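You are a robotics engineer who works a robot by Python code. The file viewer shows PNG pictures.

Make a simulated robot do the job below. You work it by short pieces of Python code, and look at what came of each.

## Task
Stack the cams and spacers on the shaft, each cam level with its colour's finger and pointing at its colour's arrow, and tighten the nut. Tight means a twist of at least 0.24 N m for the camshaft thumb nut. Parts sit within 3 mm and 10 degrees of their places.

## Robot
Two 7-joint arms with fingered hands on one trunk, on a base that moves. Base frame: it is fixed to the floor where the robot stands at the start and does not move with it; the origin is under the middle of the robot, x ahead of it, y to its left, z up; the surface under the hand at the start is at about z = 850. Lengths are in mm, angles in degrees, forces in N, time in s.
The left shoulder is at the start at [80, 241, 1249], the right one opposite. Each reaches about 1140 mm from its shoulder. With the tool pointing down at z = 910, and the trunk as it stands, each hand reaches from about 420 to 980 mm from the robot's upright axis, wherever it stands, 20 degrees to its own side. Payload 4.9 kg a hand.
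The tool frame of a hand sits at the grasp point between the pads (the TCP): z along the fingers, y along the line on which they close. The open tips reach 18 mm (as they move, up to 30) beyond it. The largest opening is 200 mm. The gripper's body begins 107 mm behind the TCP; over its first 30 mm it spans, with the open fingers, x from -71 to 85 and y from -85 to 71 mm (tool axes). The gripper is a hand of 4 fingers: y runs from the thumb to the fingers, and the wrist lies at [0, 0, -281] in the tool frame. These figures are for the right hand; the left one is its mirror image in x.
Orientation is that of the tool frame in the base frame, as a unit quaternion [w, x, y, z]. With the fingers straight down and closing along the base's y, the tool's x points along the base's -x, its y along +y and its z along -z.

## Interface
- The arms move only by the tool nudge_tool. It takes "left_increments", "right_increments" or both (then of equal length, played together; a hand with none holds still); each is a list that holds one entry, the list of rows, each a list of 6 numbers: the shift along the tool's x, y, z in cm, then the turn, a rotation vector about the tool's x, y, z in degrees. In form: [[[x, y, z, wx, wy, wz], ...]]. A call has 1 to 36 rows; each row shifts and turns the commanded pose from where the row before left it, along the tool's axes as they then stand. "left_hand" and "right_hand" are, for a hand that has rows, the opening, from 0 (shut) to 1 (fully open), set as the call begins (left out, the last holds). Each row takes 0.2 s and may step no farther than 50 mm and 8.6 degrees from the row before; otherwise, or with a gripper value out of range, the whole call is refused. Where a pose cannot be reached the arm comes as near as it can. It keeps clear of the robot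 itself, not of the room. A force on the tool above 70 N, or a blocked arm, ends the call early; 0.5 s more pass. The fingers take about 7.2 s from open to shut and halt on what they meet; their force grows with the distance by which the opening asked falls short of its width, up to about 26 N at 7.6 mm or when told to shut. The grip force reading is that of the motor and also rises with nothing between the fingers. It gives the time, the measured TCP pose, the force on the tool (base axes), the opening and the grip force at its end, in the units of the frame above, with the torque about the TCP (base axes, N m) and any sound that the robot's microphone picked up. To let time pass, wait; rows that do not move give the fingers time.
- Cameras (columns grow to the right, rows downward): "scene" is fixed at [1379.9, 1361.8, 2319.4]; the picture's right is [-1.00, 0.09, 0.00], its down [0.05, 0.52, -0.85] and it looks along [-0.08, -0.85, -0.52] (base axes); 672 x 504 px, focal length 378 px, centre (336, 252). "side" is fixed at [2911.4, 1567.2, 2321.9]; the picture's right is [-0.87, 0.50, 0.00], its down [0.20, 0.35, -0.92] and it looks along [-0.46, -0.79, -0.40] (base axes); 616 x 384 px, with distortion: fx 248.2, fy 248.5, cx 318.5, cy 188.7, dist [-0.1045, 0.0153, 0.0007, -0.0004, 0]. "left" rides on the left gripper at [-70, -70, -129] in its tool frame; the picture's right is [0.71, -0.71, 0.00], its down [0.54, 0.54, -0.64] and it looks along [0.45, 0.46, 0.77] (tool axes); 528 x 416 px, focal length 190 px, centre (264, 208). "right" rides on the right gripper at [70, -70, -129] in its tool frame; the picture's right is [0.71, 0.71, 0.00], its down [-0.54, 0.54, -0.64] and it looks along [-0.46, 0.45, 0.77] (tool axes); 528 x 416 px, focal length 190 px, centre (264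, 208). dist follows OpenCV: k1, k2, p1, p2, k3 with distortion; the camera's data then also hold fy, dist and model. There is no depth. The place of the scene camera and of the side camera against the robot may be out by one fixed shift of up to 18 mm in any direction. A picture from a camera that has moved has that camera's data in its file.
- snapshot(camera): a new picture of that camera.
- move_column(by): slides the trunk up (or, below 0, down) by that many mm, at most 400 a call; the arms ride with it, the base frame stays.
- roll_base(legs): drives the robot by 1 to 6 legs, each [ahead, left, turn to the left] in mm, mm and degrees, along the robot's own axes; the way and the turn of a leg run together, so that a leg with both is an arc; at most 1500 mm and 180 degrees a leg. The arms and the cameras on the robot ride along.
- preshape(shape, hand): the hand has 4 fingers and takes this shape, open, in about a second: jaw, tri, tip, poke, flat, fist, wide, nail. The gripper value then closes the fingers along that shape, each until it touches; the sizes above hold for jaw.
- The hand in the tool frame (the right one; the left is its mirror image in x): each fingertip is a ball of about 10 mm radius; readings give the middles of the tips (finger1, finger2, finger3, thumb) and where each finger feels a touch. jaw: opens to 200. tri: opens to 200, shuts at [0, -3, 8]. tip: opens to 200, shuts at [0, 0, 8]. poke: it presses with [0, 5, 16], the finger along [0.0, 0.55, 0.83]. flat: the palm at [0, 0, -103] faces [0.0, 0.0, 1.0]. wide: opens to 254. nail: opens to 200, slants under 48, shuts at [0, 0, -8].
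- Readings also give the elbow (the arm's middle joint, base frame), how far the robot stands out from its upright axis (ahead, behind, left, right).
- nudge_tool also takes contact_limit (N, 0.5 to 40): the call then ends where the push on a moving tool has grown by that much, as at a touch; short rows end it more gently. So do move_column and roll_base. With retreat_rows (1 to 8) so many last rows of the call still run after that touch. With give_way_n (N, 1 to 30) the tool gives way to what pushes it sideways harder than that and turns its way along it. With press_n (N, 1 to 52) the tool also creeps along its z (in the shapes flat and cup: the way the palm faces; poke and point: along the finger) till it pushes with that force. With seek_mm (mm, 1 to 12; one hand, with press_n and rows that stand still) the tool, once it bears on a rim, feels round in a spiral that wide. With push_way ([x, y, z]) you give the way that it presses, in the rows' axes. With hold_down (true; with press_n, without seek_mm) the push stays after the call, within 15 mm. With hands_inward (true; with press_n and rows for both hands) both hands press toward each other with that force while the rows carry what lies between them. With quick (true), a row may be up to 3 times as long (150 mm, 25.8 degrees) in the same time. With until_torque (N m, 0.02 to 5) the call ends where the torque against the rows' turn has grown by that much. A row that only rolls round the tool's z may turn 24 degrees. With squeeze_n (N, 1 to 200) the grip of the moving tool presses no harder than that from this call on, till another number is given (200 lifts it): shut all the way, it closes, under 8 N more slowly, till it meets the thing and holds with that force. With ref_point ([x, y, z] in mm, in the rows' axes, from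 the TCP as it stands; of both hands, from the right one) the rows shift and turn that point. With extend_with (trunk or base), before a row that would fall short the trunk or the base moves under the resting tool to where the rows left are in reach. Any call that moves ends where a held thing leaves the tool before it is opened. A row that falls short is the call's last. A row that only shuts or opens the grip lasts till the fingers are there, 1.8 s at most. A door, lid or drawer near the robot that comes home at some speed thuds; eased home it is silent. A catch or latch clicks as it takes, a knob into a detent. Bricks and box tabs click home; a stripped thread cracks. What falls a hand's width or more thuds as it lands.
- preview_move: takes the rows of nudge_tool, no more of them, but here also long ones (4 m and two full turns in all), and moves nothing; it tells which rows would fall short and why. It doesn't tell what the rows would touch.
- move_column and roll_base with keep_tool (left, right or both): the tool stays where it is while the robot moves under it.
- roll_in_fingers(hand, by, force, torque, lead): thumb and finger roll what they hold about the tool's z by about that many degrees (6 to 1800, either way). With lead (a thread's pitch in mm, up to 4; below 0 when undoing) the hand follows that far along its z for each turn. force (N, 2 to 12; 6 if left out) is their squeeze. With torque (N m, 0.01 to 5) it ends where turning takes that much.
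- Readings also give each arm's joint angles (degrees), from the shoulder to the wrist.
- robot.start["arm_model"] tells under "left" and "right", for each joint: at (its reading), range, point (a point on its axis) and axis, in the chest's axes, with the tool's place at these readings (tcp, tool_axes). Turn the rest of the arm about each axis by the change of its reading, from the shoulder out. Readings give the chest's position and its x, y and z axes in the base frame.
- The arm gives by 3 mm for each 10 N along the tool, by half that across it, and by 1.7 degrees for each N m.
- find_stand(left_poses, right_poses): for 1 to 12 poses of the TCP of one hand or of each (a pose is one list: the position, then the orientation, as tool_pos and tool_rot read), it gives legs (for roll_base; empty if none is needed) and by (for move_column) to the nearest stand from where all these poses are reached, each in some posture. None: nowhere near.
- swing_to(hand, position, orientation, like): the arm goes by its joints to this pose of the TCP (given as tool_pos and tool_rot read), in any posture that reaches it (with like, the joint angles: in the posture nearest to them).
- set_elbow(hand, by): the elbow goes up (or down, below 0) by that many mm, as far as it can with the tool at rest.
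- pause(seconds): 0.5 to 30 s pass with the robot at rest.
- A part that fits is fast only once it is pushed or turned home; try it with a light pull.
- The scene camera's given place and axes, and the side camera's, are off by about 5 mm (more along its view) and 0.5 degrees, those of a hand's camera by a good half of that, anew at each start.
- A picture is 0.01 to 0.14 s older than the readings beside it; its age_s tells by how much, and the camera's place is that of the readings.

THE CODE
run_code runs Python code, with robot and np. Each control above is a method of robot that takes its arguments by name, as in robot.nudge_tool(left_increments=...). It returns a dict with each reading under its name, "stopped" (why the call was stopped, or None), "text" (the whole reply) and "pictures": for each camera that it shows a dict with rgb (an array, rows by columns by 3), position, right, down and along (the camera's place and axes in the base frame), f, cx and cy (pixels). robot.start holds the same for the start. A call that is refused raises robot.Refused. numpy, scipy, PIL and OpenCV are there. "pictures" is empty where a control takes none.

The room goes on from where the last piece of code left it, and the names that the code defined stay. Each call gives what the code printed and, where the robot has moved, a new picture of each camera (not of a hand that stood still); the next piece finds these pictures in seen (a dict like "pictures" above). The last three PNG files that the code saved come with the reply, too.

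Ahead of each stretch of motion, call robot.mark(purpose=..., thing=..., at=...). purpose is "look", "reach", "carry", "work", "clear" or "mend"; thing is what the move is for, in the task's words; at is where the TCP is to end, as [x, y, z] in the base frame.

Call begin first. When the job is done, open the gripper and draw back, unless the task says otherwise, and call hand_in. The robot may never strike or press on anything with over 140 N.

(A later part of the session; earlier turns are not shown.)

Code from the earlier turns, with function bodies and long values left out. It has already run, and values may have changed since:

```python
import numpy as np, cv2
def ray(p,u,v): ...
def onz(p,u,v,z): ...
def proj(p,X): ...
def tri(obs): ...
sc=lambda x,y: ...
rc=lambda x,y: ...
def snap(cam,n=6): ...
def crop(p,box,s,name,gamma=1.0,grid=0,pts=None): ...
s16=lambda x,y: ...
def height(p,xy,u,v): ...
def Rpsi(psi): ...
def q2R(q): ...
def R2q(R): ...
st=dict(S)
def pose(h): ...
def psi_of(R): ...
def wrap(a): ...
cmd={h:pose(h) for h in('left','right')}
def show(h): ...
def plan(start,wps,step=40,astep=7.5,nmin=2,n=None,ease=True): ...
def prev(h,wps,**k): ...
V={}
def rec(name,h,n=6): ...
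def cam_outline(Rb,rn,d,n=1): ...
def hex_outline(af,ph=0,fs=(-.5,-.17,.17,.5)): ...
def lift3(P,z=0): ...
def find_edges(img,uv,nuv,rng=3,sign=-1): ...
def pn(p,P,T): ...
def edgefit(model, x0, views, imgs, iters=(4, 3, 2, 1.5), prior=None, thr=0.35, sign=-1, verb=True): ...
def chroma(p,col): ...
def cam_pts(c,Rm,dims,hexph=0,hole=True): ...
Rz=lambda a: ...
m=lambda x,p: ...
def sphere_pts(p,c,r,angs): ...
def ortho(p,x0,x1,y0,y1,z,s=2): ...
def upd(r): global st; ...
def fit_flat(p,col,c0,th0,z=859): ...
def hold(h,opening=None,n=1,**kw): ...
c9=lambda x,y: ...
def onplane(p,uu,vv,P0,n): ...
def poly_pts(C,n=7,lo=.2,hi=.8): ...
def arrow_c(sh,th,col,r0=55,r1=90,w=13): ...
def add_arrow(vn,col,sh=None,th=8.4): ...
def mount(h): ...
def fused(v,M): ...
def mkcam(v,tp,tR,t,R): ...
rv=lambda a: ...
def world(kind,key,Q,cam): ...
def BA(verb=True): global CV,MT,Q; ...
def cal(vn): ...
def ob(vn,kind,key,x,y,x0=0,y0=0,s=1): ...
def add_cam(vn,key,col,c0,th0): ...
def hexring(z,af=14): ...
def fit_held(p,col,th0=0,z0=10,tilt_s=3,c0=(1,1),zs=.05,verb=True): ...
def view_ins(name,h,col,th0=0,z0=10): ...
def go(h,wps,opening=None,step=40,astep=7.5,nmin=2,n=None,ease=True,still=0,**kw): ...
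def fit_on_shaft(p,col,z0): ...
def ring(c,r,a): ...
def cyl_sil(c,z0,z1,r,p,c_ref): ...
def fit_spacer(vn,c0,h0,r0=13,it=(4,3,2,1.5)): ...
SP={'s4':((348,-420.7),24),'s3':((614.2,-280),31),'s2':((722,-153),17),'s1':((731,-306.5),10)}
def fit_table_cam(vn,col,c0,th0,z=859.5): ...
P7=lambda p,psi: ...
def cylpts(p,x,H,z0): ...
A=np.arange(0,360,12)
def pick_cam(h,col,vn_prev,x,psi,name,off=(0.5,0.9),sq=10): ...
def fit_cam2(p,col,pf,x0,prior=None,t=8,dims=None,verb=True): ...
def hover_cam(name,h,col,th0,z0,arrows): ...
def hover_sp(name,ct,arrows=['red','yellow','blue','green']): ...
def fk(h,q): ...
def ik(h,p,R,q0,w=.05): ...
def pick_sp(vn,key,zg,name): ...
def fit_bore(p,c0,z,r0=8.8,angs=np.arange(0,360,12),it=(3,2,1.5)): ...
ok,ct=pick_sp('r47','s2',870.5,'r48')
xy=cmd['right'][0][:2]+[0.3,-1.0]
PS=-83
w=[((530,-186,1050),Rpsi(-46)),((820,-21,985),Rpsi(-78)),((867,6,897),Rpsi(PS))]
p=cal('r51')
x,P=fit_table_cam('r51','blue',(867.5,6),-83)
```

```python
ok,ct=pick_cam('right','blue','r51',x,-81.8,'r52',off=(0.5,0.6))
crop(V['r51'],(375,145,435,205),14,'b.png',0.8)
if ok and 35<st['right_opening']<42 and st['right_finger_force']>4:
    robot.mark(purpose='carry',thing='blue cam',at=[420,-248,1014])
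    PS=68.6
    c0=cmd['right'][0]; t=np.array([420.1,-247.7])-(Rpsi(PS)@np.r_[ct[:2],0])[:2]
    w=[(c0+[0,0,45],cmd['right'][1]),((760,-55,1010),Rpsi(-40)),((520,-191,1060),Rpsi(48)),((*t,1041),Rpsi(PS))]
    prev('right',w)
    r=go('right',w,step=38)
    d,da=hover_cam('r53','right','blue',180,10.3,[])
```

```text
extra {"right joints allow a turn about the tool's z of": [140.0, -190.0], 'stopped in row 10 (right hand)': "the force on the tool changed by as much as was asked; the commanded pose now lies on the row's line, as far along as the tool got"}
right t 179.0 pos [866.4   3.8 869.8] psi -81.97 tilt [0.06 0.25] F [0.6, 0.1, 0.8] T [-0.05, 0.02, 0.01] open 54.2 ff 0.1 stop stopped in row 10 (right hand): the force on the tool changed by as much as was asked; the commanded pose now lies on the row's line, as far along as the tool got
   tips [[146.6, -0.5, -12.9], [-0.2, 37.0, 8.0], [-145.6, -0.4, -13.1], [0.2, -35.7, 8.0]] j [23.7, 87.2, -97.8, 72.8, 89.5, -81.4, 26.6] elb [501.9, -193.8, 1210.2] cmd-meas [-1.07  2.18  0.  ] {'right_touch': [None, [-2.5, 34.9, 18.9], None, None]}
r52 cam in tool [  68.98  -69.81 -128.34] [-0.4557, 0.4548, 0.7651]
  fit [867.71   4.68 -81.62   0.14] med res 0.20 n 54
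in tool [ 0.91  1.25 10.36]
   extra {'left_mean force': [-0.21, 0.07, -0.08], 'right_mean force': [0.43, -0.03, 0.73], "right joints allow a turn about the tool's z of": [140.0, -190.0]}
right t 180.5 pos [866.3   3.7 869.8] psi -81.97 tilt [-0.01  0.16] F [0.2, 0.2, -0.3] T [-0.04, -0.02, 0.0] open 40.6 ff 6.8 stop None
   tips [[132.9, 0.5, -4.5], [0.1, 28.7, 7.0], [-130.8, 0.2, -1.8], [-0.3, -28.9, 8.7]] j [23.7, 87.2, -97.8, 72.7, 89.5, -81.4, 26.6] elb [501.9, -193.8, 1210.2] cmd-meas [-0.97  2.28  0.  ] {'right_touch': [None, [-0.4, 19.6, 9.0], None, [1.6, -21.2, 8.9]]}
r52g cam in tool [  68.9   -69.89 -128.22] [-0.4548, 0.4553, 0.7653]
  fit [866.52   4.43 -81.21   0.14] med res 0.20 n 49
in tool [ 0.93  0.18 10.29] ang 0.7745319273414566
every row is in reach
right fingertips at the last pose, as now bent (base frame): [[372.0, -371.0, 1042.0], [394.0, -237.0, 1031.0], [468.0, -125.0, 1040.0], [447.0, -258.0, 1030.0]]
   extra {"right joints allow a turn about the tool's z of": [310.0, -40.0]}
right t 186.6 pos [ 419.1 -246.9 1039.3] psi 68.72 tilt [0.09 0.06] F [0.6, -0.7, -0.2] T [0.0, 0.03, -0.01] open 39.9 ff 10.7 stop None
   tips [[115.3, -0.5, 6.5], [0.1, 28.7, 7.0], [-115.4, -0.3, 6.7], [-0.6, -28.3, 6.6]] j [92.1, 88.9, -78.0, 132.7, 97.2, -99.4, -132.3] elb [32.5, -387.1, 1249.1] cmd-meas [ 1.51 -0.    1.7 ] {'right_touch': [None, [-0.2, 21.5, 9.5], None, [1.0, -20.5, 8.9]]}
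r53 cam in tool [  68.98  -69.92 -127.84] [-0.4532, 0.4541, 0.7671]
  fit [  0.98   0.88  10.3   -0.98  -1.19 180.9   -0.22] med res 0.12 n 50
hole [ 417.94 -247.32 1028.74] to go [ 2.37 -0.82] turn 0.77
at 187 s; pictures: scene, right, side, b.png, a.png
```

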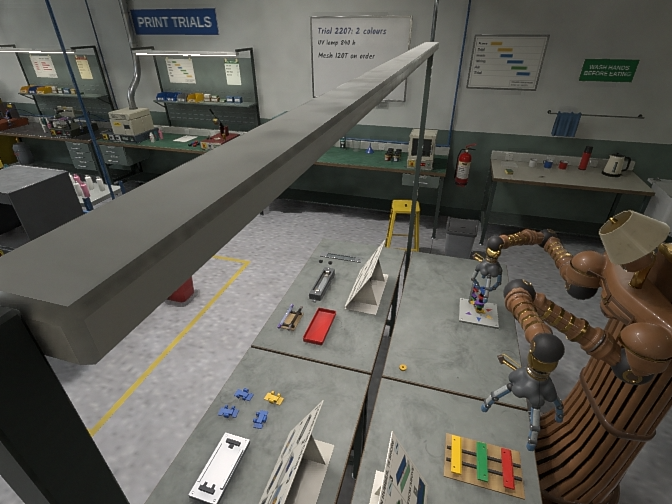

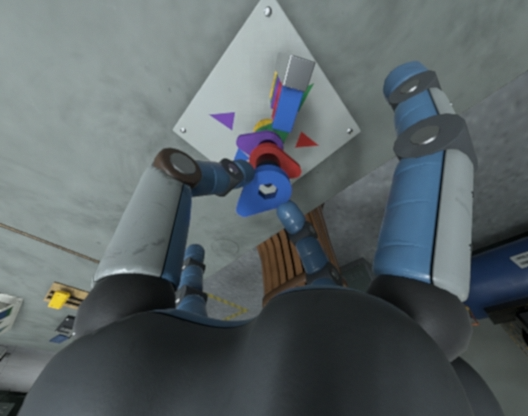

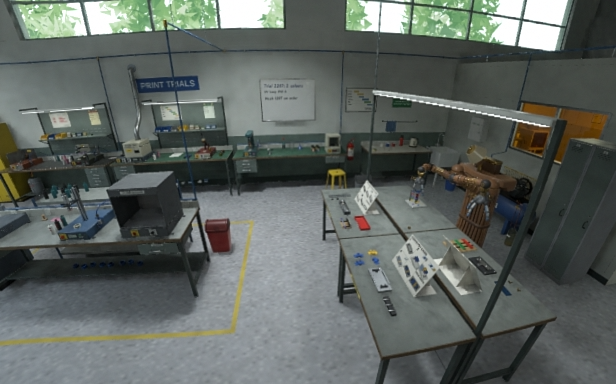

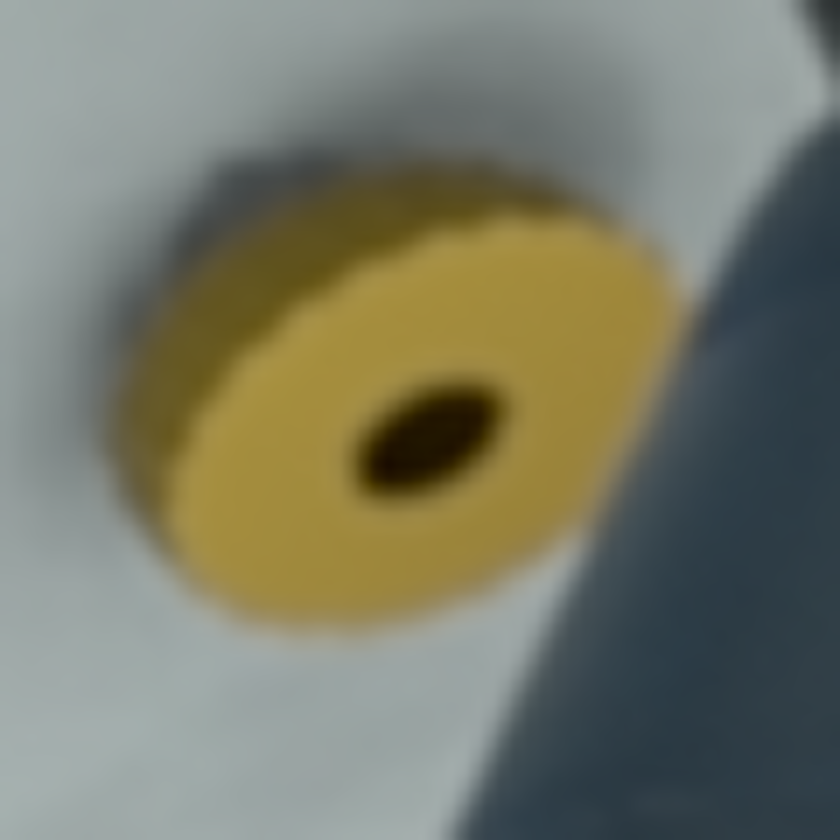

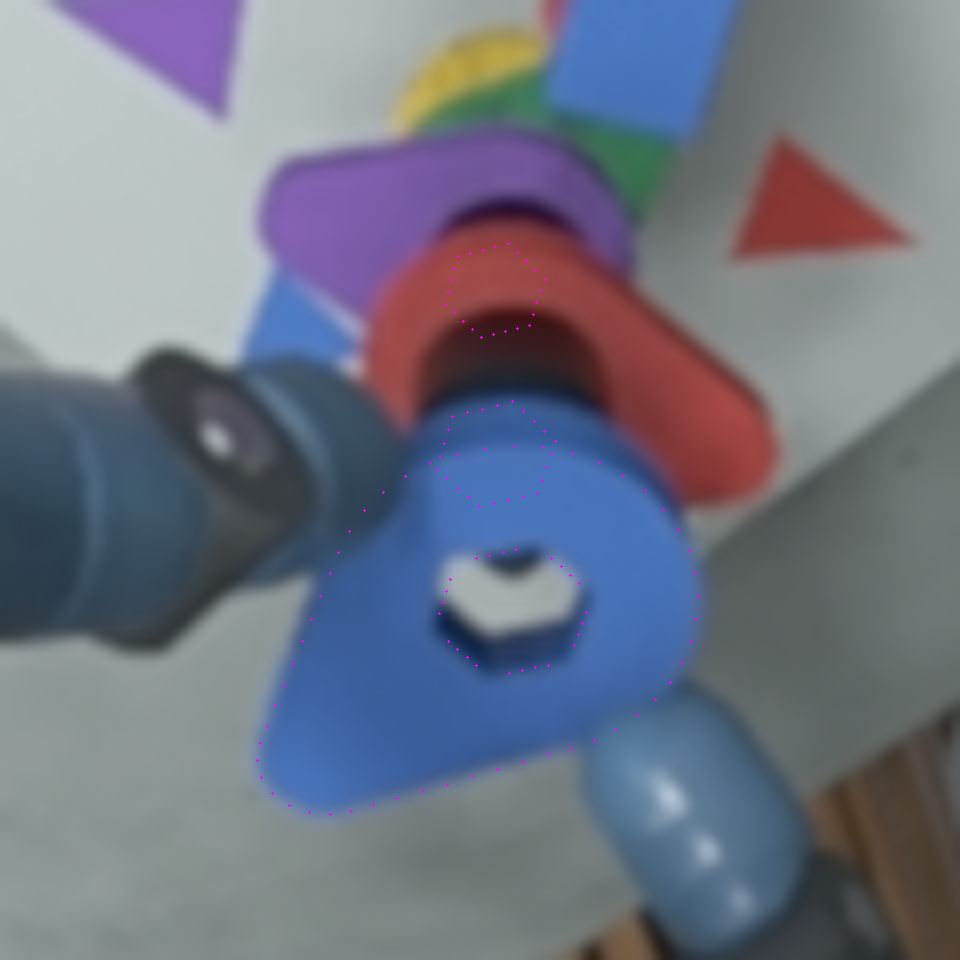

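```python
for c in ['red','purple']: add_arrow('r53',c,Q['fix'][:3])
ob('r53','axis','g',513,540,204,115,8); ob('r53','axis','h',512,390,204,115,8)
ob('r53','fing',(4,1),692,141,204,115,8); ob('r53','fing',(4,-1),545,108,204,115,8)
ob('r37','shaft',1,497,746,204,115,8); ob('r25','shaft',1,511,653,204,115,8); ob('r46','shaft',1,522,602,164,100,5); ob('r50','shaft',1,509,664,184,100,6)
for vn in('r37','r46','r50'):
    for c in ['red','yellow','blue','green']: add_arrow(vn,c,Q['fix'][:3])
for c in ['red','yellow','blue','purple']: add_arrow('r25',c,Q['fix'][:3])
BA()
p=cal('r53'); x,P=fit_held(p,'blue',180,10.3); c=p['tp']+p['tR']@x[:3]; d=Q['fix'][:2]-c[:2]; print(d,Q['v_r53'])
```

```text
r53 red [-3.28 -0.34 -1.24 -0.48 -1.69 -0.15]
r53 purple [-6.35 -0.8  -6.82 -0.83 -6.86 -0.91]
r37 red [-1.12  1.65  0.38  1.68  0.14  2.24]
r37 yellow [-1.81  0.36 -1.23 -1.02 -0.61 -0.46]
r37 blue [-2.94  0.61 -3.72 -0.75 -3.6  -0.87]
r37 green [-1.61  4.4  -1.38  3.89 -1.52  4.14]
r46 red [-1.44  2.42  0.18  2.18  0.13  3.08]
r46 yellow [-2.12  1.69 -1.01  0.02 -0.79  0.64]
r46 blue [-2.79  1.77 -3.77  0.18 -3.05  0.46]
r46 green [-1.75  4.56 -1.1   4.67 -1.44  4.39]
r50 red [-0.99  1.11  0.47  0.9   0.32  1.54]
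r50 yellow [-2.    0.25 -1.07 -1.8  -0.78 -1.19]
r50 blue [-3.27 -0.72 -3.78 -1.5  -3.17 -1.5 ]
r50 green [-1.68  3.32 -1.36  3.27 -1.37  3.36]
r25 red [3.58 0.64 4.67 0.39 4.43 0.9 ]
r25 yellow [ 3.16 -1.23  3.03 -2.22  3.96 -1.73]
r25 blue [ 1.17 -1.34  0.53 -2.03  1.31 -2.49]
r25 purple [ 0.32 -0.15 -0.29 -0.33 -0.61 -0.02]
fix [ 419.35 -248.43  864.52    8.62] +- [0.26 0.22 0.82 0.09]
arr [52.63 89.02 13.29] +- [0.12 0.21 0.05]
post [   7.84   47.59   78.45   96.12 1013.28] +- [0.13 0.19 0.47 0.63 1.02]
fz [ 884.79  918.1   938.96  980.42 1006.99] +- [1.12 0.97 0.82 0.79 0.76]
zc [859.25] +- [0.59]
shz [ 872.14 1016.84] +- [1.37 0.72]
m_right [-0.88 -1.75 -3.15  0.18 -0.02 -0.06] +- [0.39 0.39 0.73 0.06 0.06 0.09]
m_left [ 0.  0.  0. -0.  0. -0.] +- [2.   2.   2.   0.25 0.25 0.25]
ax_a [978.21] +- [1.01]
ax_b [965.65] +- [0.98]
ax_c [985.87] +- [0.76]
ax_d [980.] +- [1.07]
ax_e [969.88] +- [1.06]
ax_f [974.14] +- [1.05]
ax_g [1014.97] +- [0.92]
ax_h [976.05] +- [1.01]
rms 0.8410781932957581 [(('r9', 'arrow', ('green', 0)), [-2.7, 0.9]), (('r8', 'post', (1, -1, 1)), [-0.9, -3.0]), (('r1', 'post', (1, -1, 1)), [2.5, -2.3]), (('r1', 'post', (0, -1, 1)), [3.1, -0.5]), (('r2', 'tip', 3), [1.5, 3.5]), (('r14', 'fing', (3, 1)), [-0.6, -3.7]), (('r36', 'arrow', ('green', 0)), [-2.8, -1.6]), (('r53', 'fing', (4, 1)), [3.1, 0.7]), (('r53', 'fing', (4, -1)), [4.3, -1.1]), (('r37', 'arrow', ('green', 0)), [-2.9, -1.5])]
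  fit [  0.92   0.67  10.3   -1.21  -1.79 181.05  -0.24] med res 0.11 n 50
[ 0.45 -0.79] [ 0.73 -0.28  0.06 -0.01 -0.05 -0.05]
at 187 s; pictures: none, as the robot has not moved
```

```python
xy=cmd['right'][0][:2]+[0.1,-0.6]; PS=69.2
r=go('right',[((*xy,1035),Rpsi(PS)),((*xy,1015),Rpsi(PS))],n=9,ease=False,contact_limit=6)
assert st['right_tool_pos'][2]<1016.5
robot.mark(purpose='clear',thing='blue cam',at=[xy[0],xy[1],1045])
r=hold('right',50,1)
rec('r54','right'); p=cal('r54'); x,P=fit_on_shaft(p,'blue',1005)
crop(p,(184,90,344,250),6,'a.png',0.7,pts=proj(p,P))
# nut size
p=cal('r51'); c=onz(p,375+428/14,145+440/14,861)
dd=p['position'][:2]-c[:2]; a=np.degrees(np.arctan2(dd[1],dd[0]))
pa=dict(p,k=0);pb=dict(p,k=1);pc=dict(p,k=2)
def mn(x,q):
    if q['k']==0: return tuple(np.r_[u,v] for u,v in zip(ring(np.r_[x[:2],850],x[3],a+np.linspace(-70,70,12)),ring(np.r_[x[:2],850+x[2]],x[3],a+np.linspace(95,170,10))))
    if q['k']==1: return ring(np.r_[x[:2],850+x[2]],x[3],a+np.linspace(-60,60,12))
    return ring(np.r_[x[:2],850+x[2]],x[4],A)
xn=edgefit(mn,[*c[:2],11,17,4.5],[pa,pb,pc],[chroma(p,'brass'),chroma(p,'gray'),chroma(p,'dark')],iters=(2.5,2,1.5))
crop(p,(375,145,435,205),14,'b.png',0.8,pts=proj(p,np.vstack([mn(xn,q)[0] for q in(pa,pb,pc)])))
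```

```text
extra {"right joints allow a turn about the tool's z of": [310.0, -30.0]}
right t 188.9 pos [ 420.6 -248.2 1013.5] psi 69.13 tilt [-0.07  0.09] F [-1.3, 1.8, 5.4] T [0.02, 0.01, -0.02] open 39.9 ff 10.3 stop None
   tips [[115.3, -0.5, 6.5], [-1.7, 29.0, 7.5], [-115.4, -0.3, 6.7], [-0.6, -28.3, 6.6]] j [92.5, 87.3, -81.1, 133.0, 94.0, -98.3, -133.2] elb [30.2, -386.6, 1234.5] cmd-meas [0.11 0.7  1.5 ] {'right_touch': [None, [0.2, 20.3, 7.9], None, [0.8, -20.3, 7.7]]}
   extra {'left_mean force': [0.0, -0.18, -0.14], 'right_mean force': [-0.03, 0.38, 0.48], "right joints allow a turn about the tool's z of": [310.0, -30.0]}
right t 191.7 pos [ 420.5 -248.3 1013.8] psi 69.13 tilt [-0.07  0.09] F [-0.6, 0.5, -0.2] T [-0.02, 0.0, 0.01] open 51.2 ff 0.1 stop None
   tips [[143.0, 0.5, -11.1], [0.1, 35.0, 7.7], [-144.4, 0.8, -11.0], [0.4, -34.4, 7.9]] j [92.5, 87.3, -81.0, 133.1, 94.1, -98.3, -133.1] elb [30.2, -386.6, 1234.5] cmd-meas [0.21 0.8  1.2 ] {}
r54 cam in tool [  68.83  -68.68 -129.29] [-0.4536, 0.4563, 0.7655]
  fit [1006.04   68.55    0.17   -0.22   -0.1 ] med res 0.09 n 68
  fit [954.6  116.01   9.62  17.12   4.72] med res 0.19 n 63
at 192 s; pictures: scene, right, side, a.png, b.png
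```

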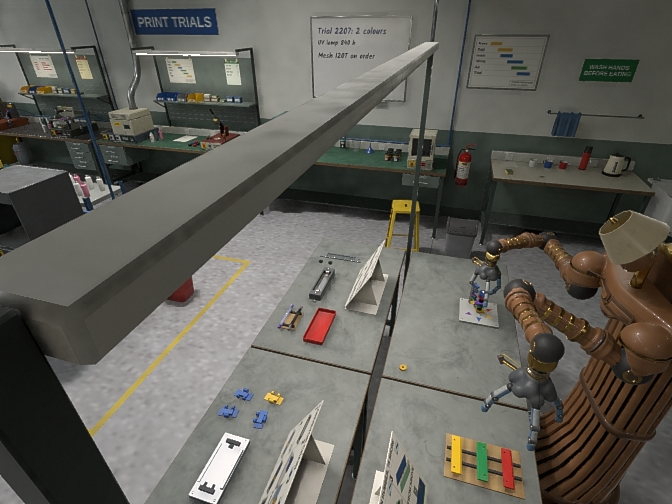

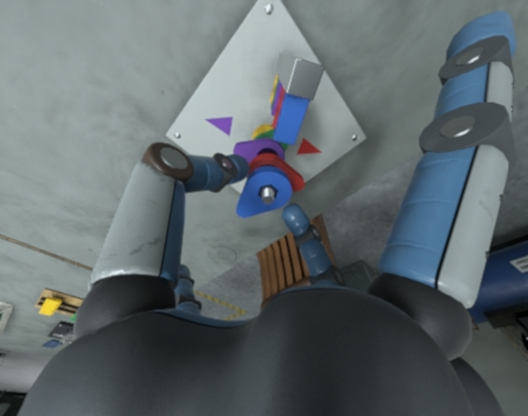

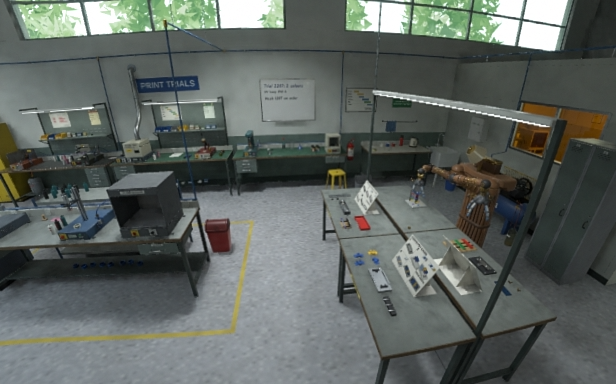

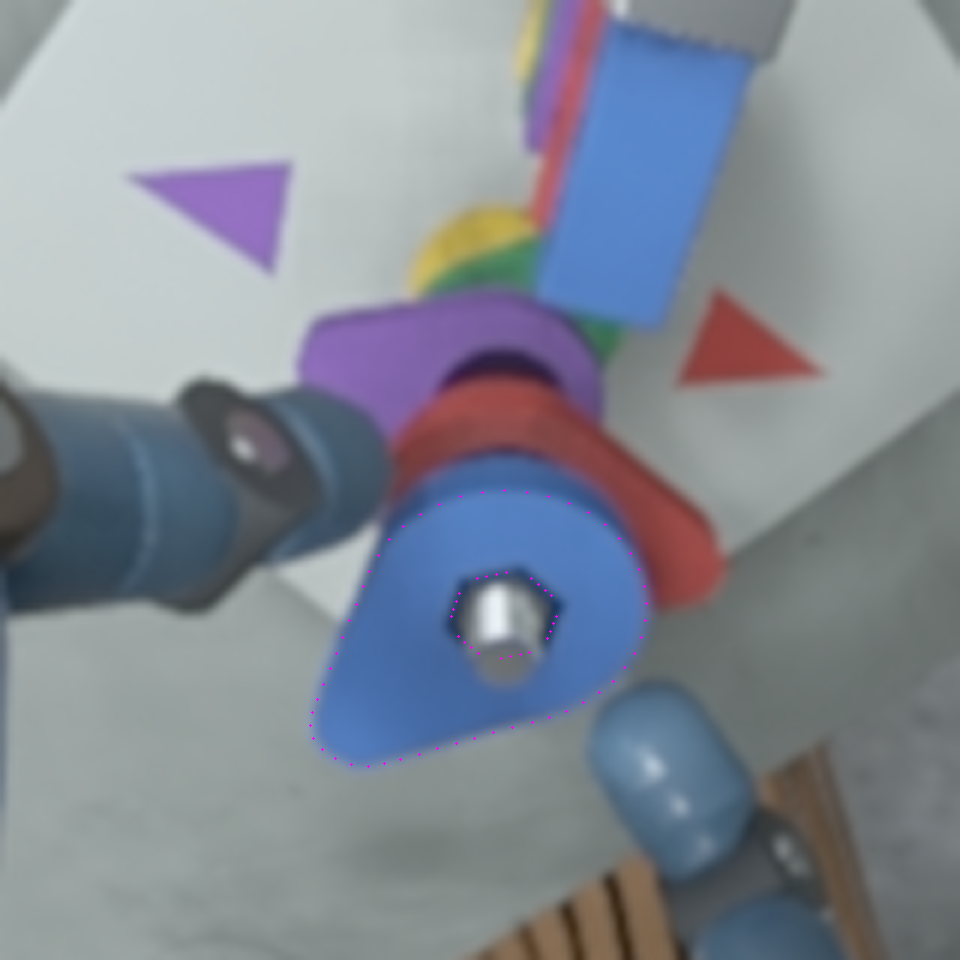

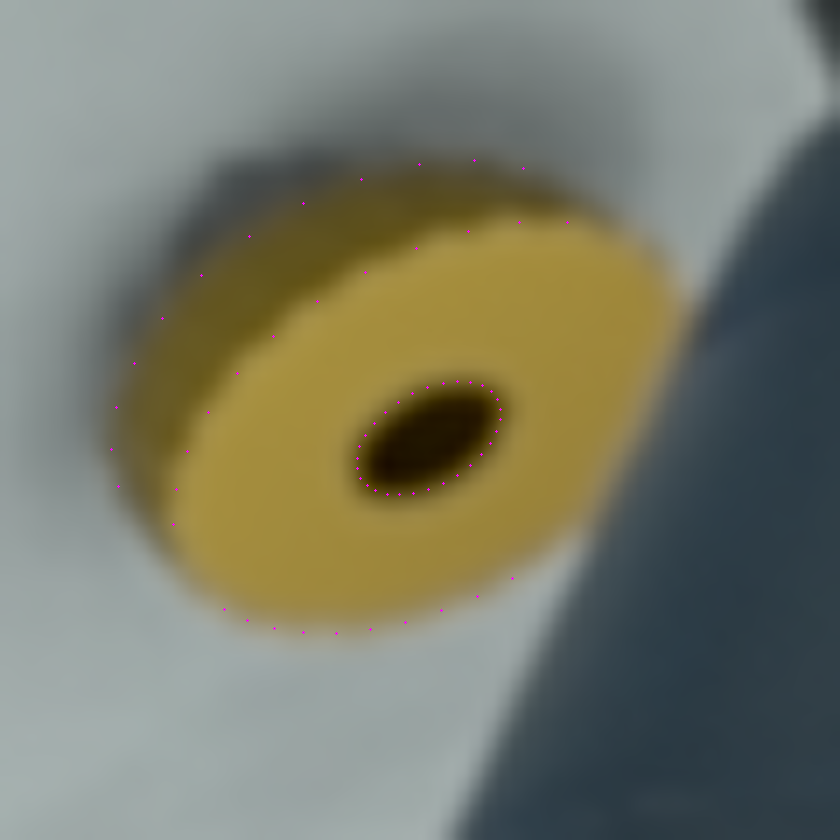

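```python
XYB=xy.copy()
r=go('right',[((*xy,1046),Rpsi(PS))],step=20)
robot.mark(purpose='reach',thing='thumb nut',at=[954,116,869])
w=[((530,-173,1054),Rpsi(PS)),((895,76,985),Rpsi(PS)),((953.6,116.5,897),Rpsi(PS))]
prev('right',w+[((953.6,116.5,866),Rpsi(PS))])
```

```text
extra {"right joints allow a turn about the tool's z of": [310.0, -40.0]}
right t 192.9 pos [ 419.8 -247.  1043.6] psi 69.13 tilt [-0.07  0.09] F [-0.2, -0.4, 1.1] T [0.03, 0.02, 0.01] open 51.0 ff 0.0 stop None
   tips [[145.4, 0.3, -13.5], [0.1, 35.0, 7.7], [-145.5, -0.1, -13.0], [0.4, -34.4, 7.9]] j [92.1, 89.0, -77.3, 132.4, 97.8, -99.9, -132.9] elb [34.7, -386.8, 1253.0] cmd-meas [ 0.91 -0.5   2.4 ] {}
every row is in reach
right fingertips at the last pose, as now bent (base frame): [[902.0, -21.0, 878.0], [922.0, 128.0, 857.0], [1006.0, 252.0, 878.0], [986.0, 103.0, 857.0]]
at 193 s; pictures: scene, right, side
```

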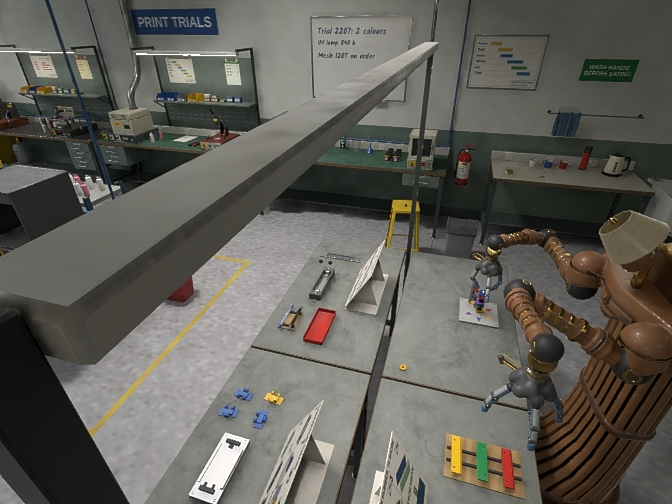

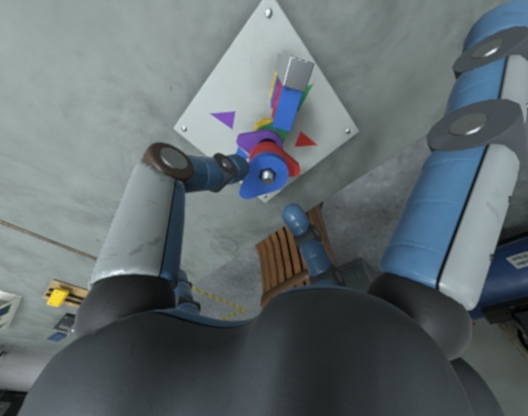

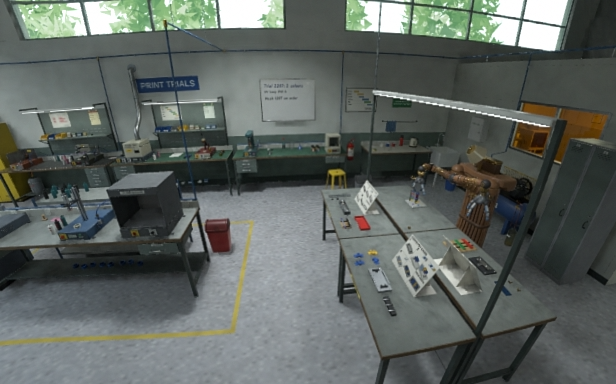

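```python
rec('r55','right')
r=go('right',w,opening=47,step=42)
rec('r56','right'); p=cal('r56')
def fit_nut(p,c0,z):
    dd=p['position'][:2]-np.array(c0[:2]); a=np.degrees(np.arctan2(dd[1],dd[0]))
    pa=dict(p,k=0);pb=dict(p,k=1);pc=dict(p,k=2)
    def mn(x,q):
        if q['k']==0: return ring(np.r_[x[:2],z],x[2],a+np.r_[np.linspace(100,120,3),np.linspace(175,255,10)])
        if q['k']==1: return ring(np.r_[x[:2],z],x[2],a+np.linspace(-15,55,10))
        return ring(np.r_[x[:2],z],x[3],a+np.linspace(70,290,14))
    x=edgefit(mn,[*c0[:2],17.1,4.7],[pa,pb,pc],[chroma(p,'brass'),chroma(p,'gray'),chroma(p,'dark')],iters=(3,2,1.5))
    return x,np.vstack([mn(x,q)[0] for q in(pa,pb,pc)])
x,P=fit_nut(p,(954.5,116),859.5)
crop(p,(214,130,314,230),10,'a.png',0.8,pts=proj(p,P))
```

```text
r55 cam in tool [  70.55  -69.23 -128.49] [-0.4543, 0.4556, 0.7656]
   extra {"right joints allow a turn about the tool's z of": [300.0, -40.0]}
right t 197.8 pos [953.6 117.2 898. ] psi 69.06 tilt [ 0.32 -0.06] F [0.0, -0.4, -0.4] T [-0.01, 0.0, -0.01] open 46.2 ff 0.1 stop None
   tips [[145.4, 0.3, -13.5], [-0.6, 33.6, 8.2], [-145.5, -0.1, -13.0], [0.5, -33.1, 8.3]] j [2.4, 85.2, -90.1, 44.9, 86.4, -86.1, -131.1] elb [563.5, -38.0, 1212.2] cmd-meas [ 0.  -0.7 -1. ] {}
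r56 cam in tool [  70.08  -70.19 -127.68] [-0.4528, 0.4572, 0.7654]
  fit [952.77 115.67  20.77   5.27] med res 0.48 n 16
at 198 s; pictures: scene, right, side, a.png
```

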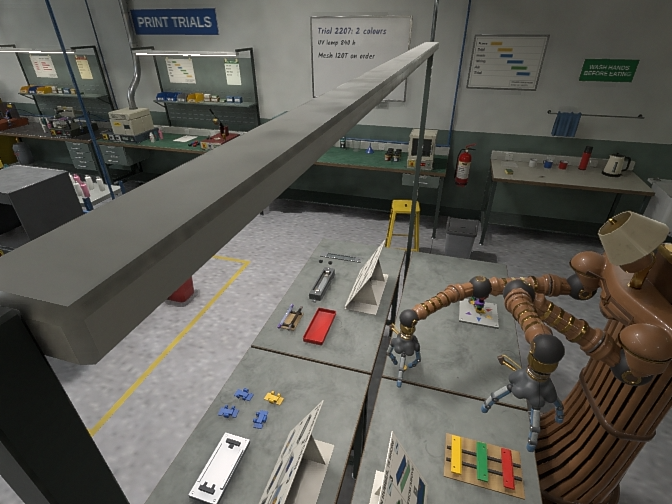

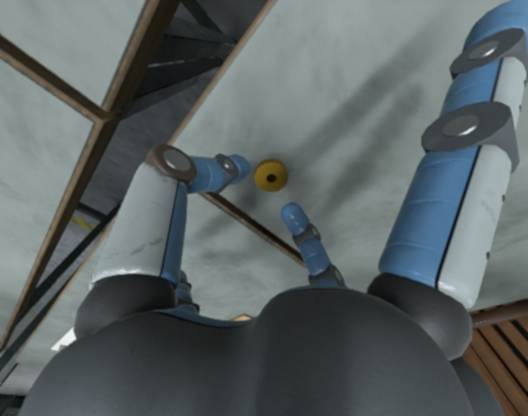

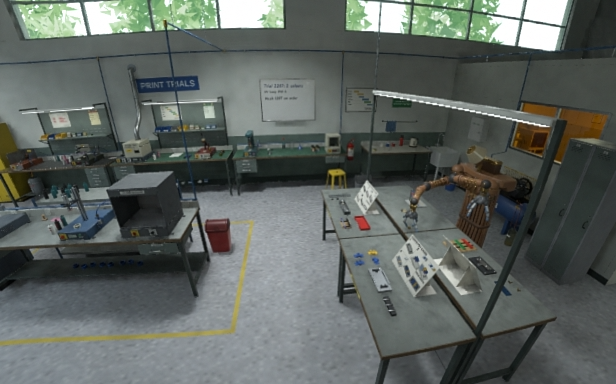

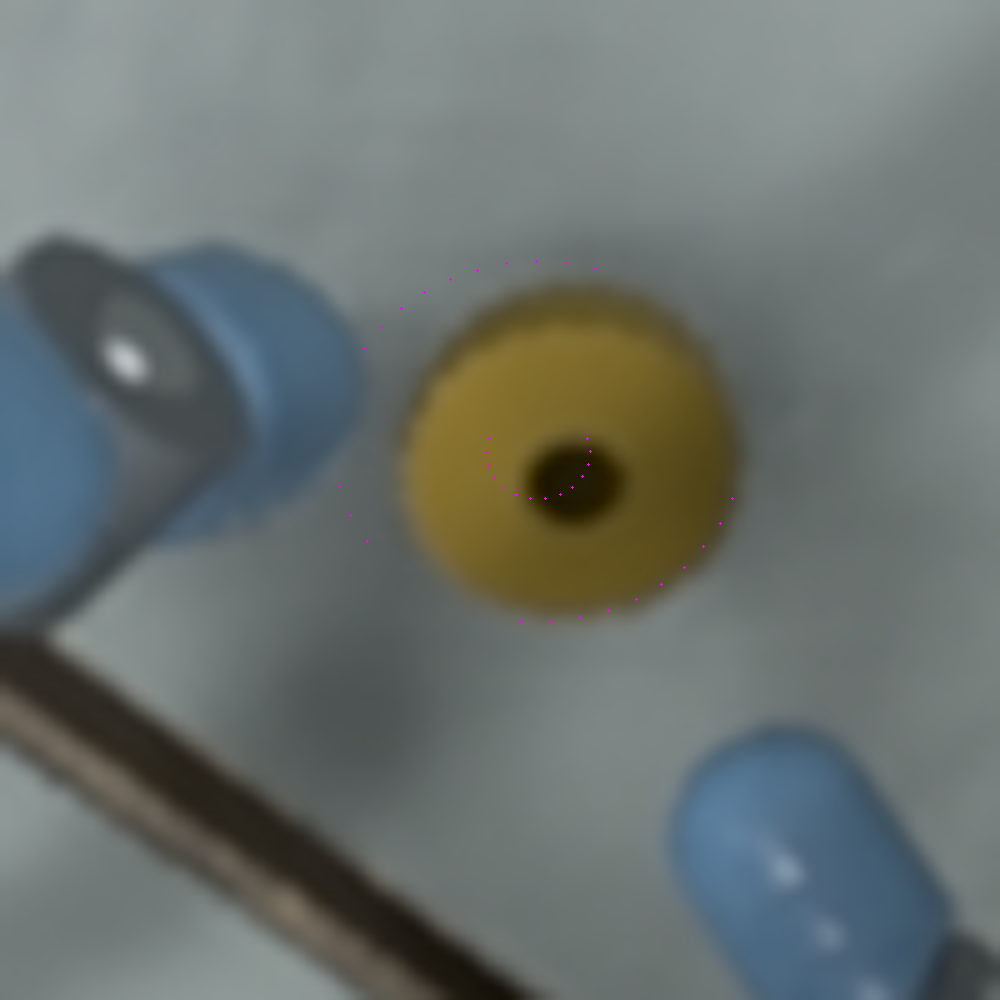

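```python
X,e=tri([(cal('r51'),375+428/14,145+440/14),(p,214+57.5,130+48.3)]); print(X,e)
print(tri([(cal('r33'),237,269),(p,214+57.5,130+48.3)]))
for z in(859.5,X[2]):
    x,P=fit_nut(p,onz(p,214+57.5,130+48.3,z),z); print(z,p['tR'].T@(np.r_[x[:2],z]-p['tp']))
crop(p,(214,130,314,230),10,'a.png',0.8,pts=proj(p,np.r_[P,ring(np.r_[x[:2],X[2]-12],x[2],A)[0]]))
q=cal('r51');crop(q,(375,145,435,205),14,'b.png',0.8,pts=proj(q,np.r_[ring(X,x[2],A)[0],ring(X-[0,0,12],x[2],A)[0]]))
```

```text
[949.38 114.3  865.02] [array([-0.01,  0.  ]), array([-0.,  0.])]
(array([948.91, 115.48, 863.29]), [array([-0.07, -0.05]), array([-0.13,  0.21])])
  fit [948.28 116.91  17.07   5.23] med res 0.13 n 37
859.5 [ 1.79  5.   38.2 ]
  fit [949.78 114.01  16.52   5.04] med res 0.15 n 37
865.0150312321512 [ 3.96  2.54 32.69]
at 198 s; pictures: a.png, b.png
```

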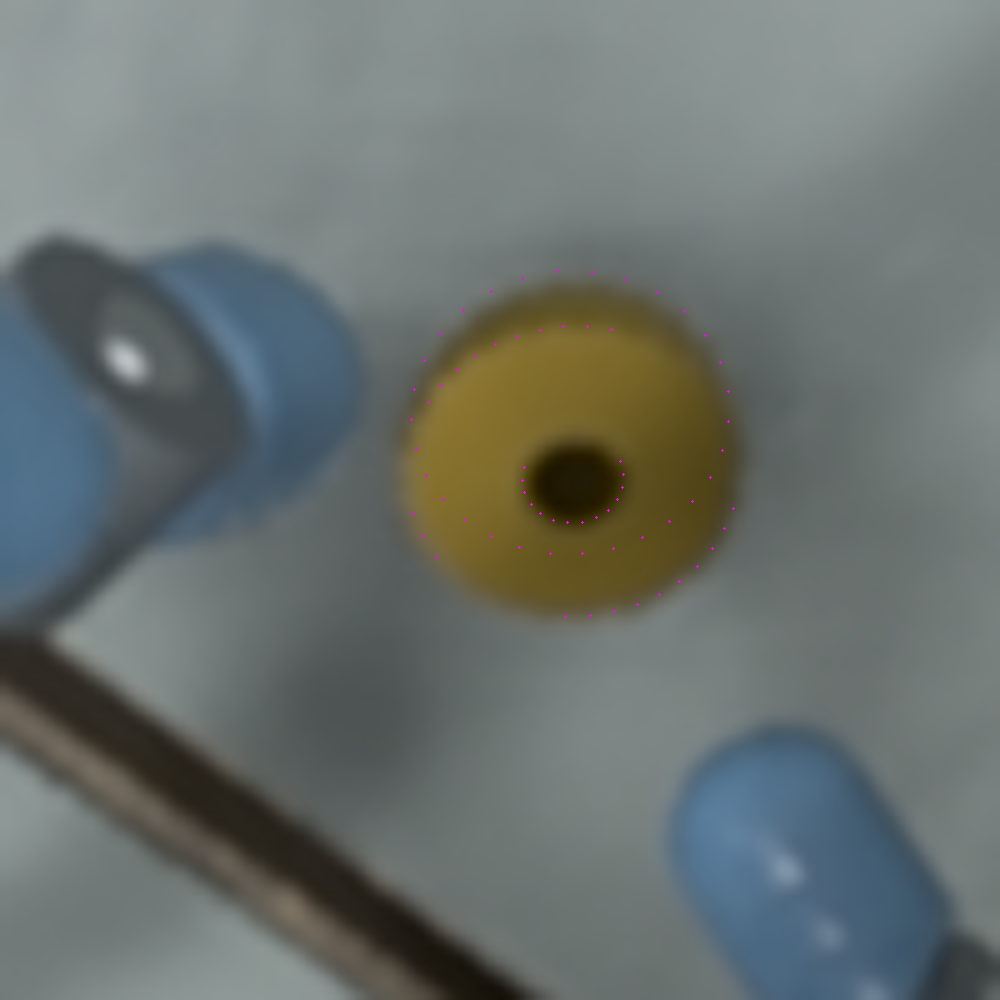

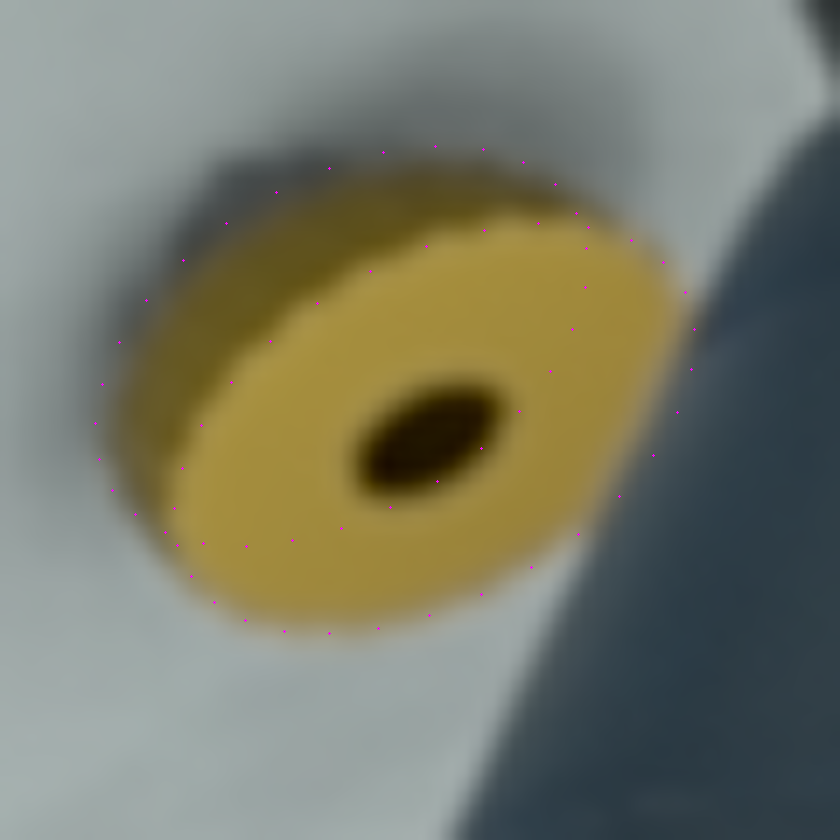

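```python
d=np.array([949.3,114.8])-(Rpsi(PS)@np.array([.4,.3,0]))[:2]-p['tp'][:2]; xy=cmd['right'][0][:2]+d
r=go('right',[((*xy,888),Rpsi(PS)),((*xy,865),Rpsi(PS))],n=10,ease=False,contact_limit=2.5)
rec('r57','right'); p=cal('r57')
for z in(860,862,864):
    x,P=fit_nut(p,onz(p,*proj(p,[949.3,114.8,864]),z),z); print(z,p['tR'].T@(np.r_[x[:2],z]-p['tp']))
crop(p,(214,140,314,240),10,'a.png',0.8,pts=proj(p,P))
```

```text
extra {"right joints allow a turn about the tool's z of": [300.0, -40.0], 'stopped in row 10 (right hand)': "the force on the tool changed by as much as was asked; the commanded pose now lies on the row's line, as far along as the tool got"}
right t 200.3 pos [950.5 112.6 869.6] psi 69.06 tilt [ 0.16 -0.03] F [0.1, -0.6, -0.2] T [0.01, 0.04, 0.0] open 46.2 ff 0.0 stop stopped in row 10 (right hand): the force on the tool changed by as much as was asked; the commanded pose now lies on the row's line, as far along as the tool got
   tips [[145.4, 0.3, -13.5], [-0.6, 33.6, 8.2], [-145.5, -0.1, -13.0], [0.5, -33.1, 8.3]] j [2.6, 83.2, -90.1, 44.8, 85.0, -84.7, -131.3] elb [562.7, -40.8, 1196.8] cmd-meas [-0.6   2.13  0.  ] {'right_touch': [None, [-2.0, 31.3, 19.2], None, None]}
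r57 cam in tool [  69.26  -70.46 -128.74] [-0.4533, 0.4568, 0.7654]
  fit [948.3  116.86  17.5    5.08] med res 0.10 n 37
860 [-3.16  3.72  9.84]
  fit [948.94 115.53  17.23   5.02] med res 0.09 n 37
862 [-2.14  2.63  7.84]
  fit [949.58 114.2   16.99   4.95] med res 0.09 n 37
864 [-1.13  1.56  5.84]
at 200 s; pictures: scene, right, side, a.png
```

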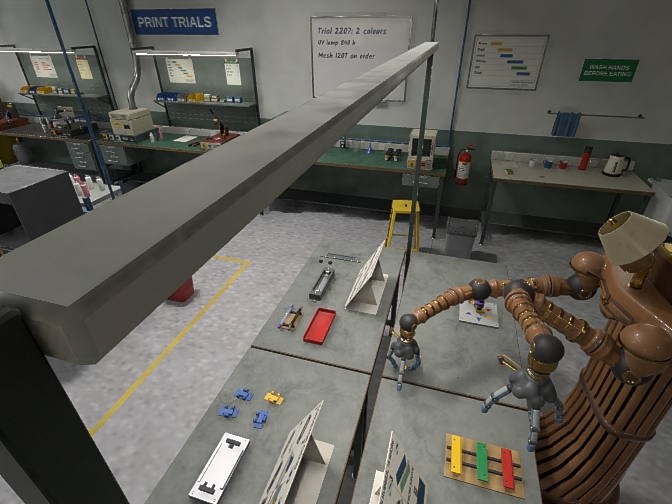

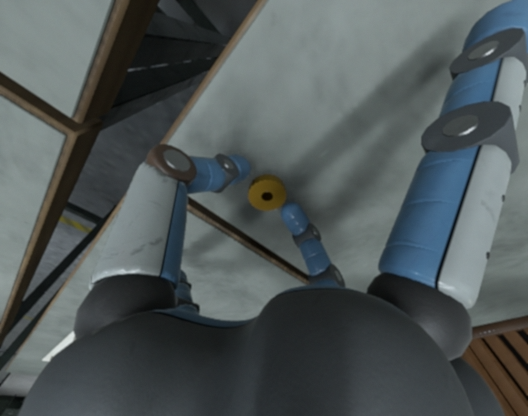

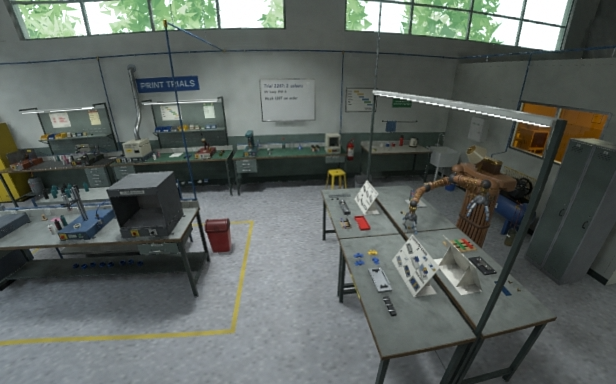

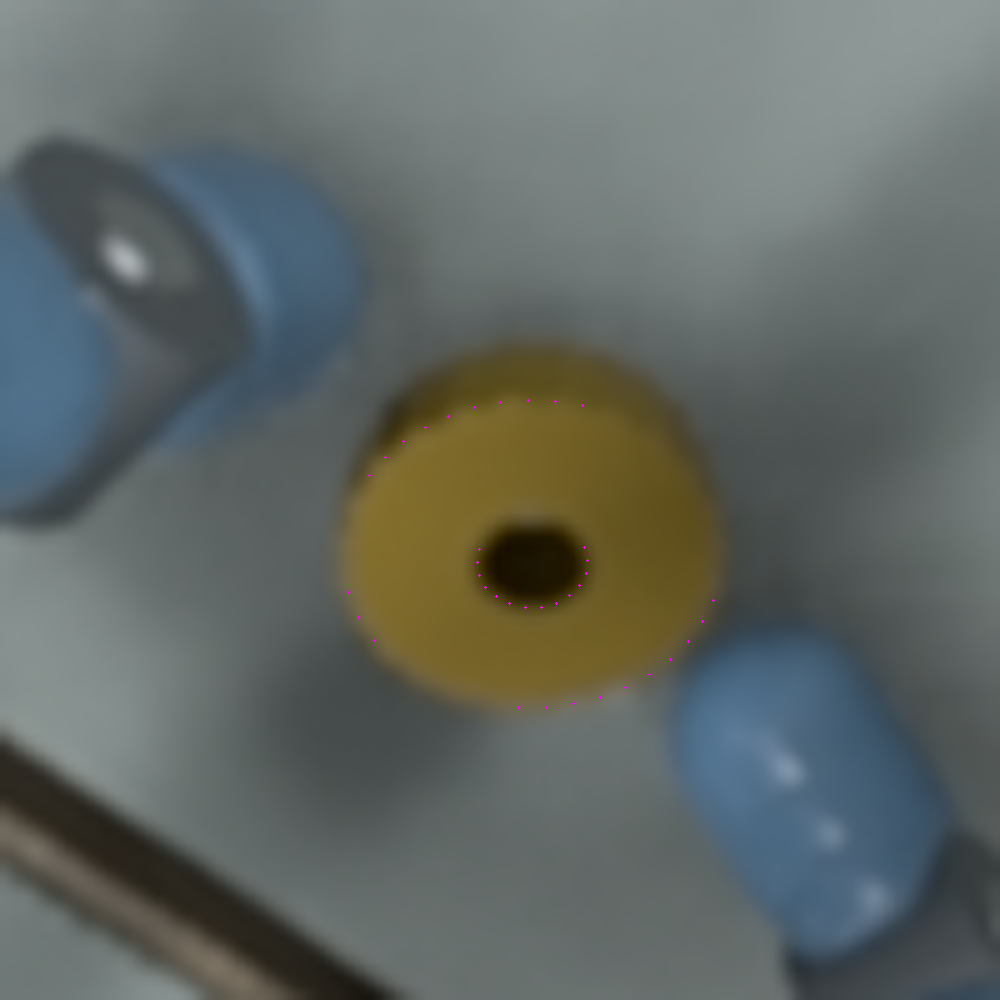

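```python
d=Rpsi(PS)@np.array([-1.7,1.5,0]); c0=cmd['right'][0]
r=go('right',[(c0+d+[0,0,.3],Rpsi(PS))],n=1,ease=False)
rec('r58','right'); p=cal('r58'); z=863
x,P=fit_nut(p,onz(p,*proj(p,[949.3,114.8,864]),z),z); ct=p['tR'].T@(np.r_[x[:2],z]-p['tp']); print(ct)
if abs(ct[0])<1.3:
    r=hold('right',0,1,squeeze_n=12)
    rec('r59','right'); p=cal('r59'); x,P=fit_nut(p,x,z); ct=p['tR'].T@(np.r_[x[:2],z]-p['tp']); print(ct)
crop(p,(214,140,314,240),10,'a.png',0.8,pts=proj(p,P))
```

```text
extra {"right joints allow a turn about the tool's z of": [300.0, -40.0]}
right t 200.8 pos [949.4 116.7 869.6] psi 69.06 tilt [ 0.22 -0.12] F [-0.2, 0.7, 0.6] T [-0.01, -0.01, 0.02] open 46.5 ff 0.1 stop None
   tips [[145.4, 0.3, -13.5], [-0.6, 33.6, 8.2], [-145.5, -0.1, -13.0], [0.5, -33.1, 8.3]] j [2.7, 83.1, -90.1, 45.3, 84.9, -84.7, -130.9] elb [562.9, -40.4, 1197.2] cmd-meas [-0.3   0.15  0.3 ] {}
r58 cam in tool [  71.09  -69.92 -128.05] [-0.4546, 0.4565, 0.7648]
  fit [948.68 115.2   16.99   4.98] med res 0.09 n 36
[0.83 0.02 6.52]
   extra {'left_mean force': [-0.11, -0.28, 0.18], 'right_mean force': [0.0, 0.02, 0.62], "right joints allow a turn about the tool's z of": [300.0, -40.0]}
right t 202.3 pos [949.1 116.2 869.7] psi 69.06 tilt [ 0.16 -0.03] F [0.0, 0.9, 0.2] T [-0.02, 0.03, 0.0] open 29.3 ff 12.0 stop None
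   tips [[128.0, 0.2, 0.2], [0.5, 24.3, 7.7], [-133.8, -0.2, -4.4], [-0.3, -22.7, 8.1]] j [2.8, 83.1, -90.1, 45.4, 84.9, -84.7, -130.8] elb [562.9, -40.4, 1197.2] cmd-meas [0.   0.65 0.2 ] {'right_touch': [None, [1.1, 17.2, 8.5], None, [-0.1, -15.6, 8.1]]}
r59 cam in tool [  70.94  -69.71 -128.14] [-0.4538, 0.4554, 0.7659]
  fit [946.68 115.47  17.02   4.96] med res 0.09 n 34
[0.78 1.82 6.62]
at 202 s; pictures: scene, right, side, a.png
```

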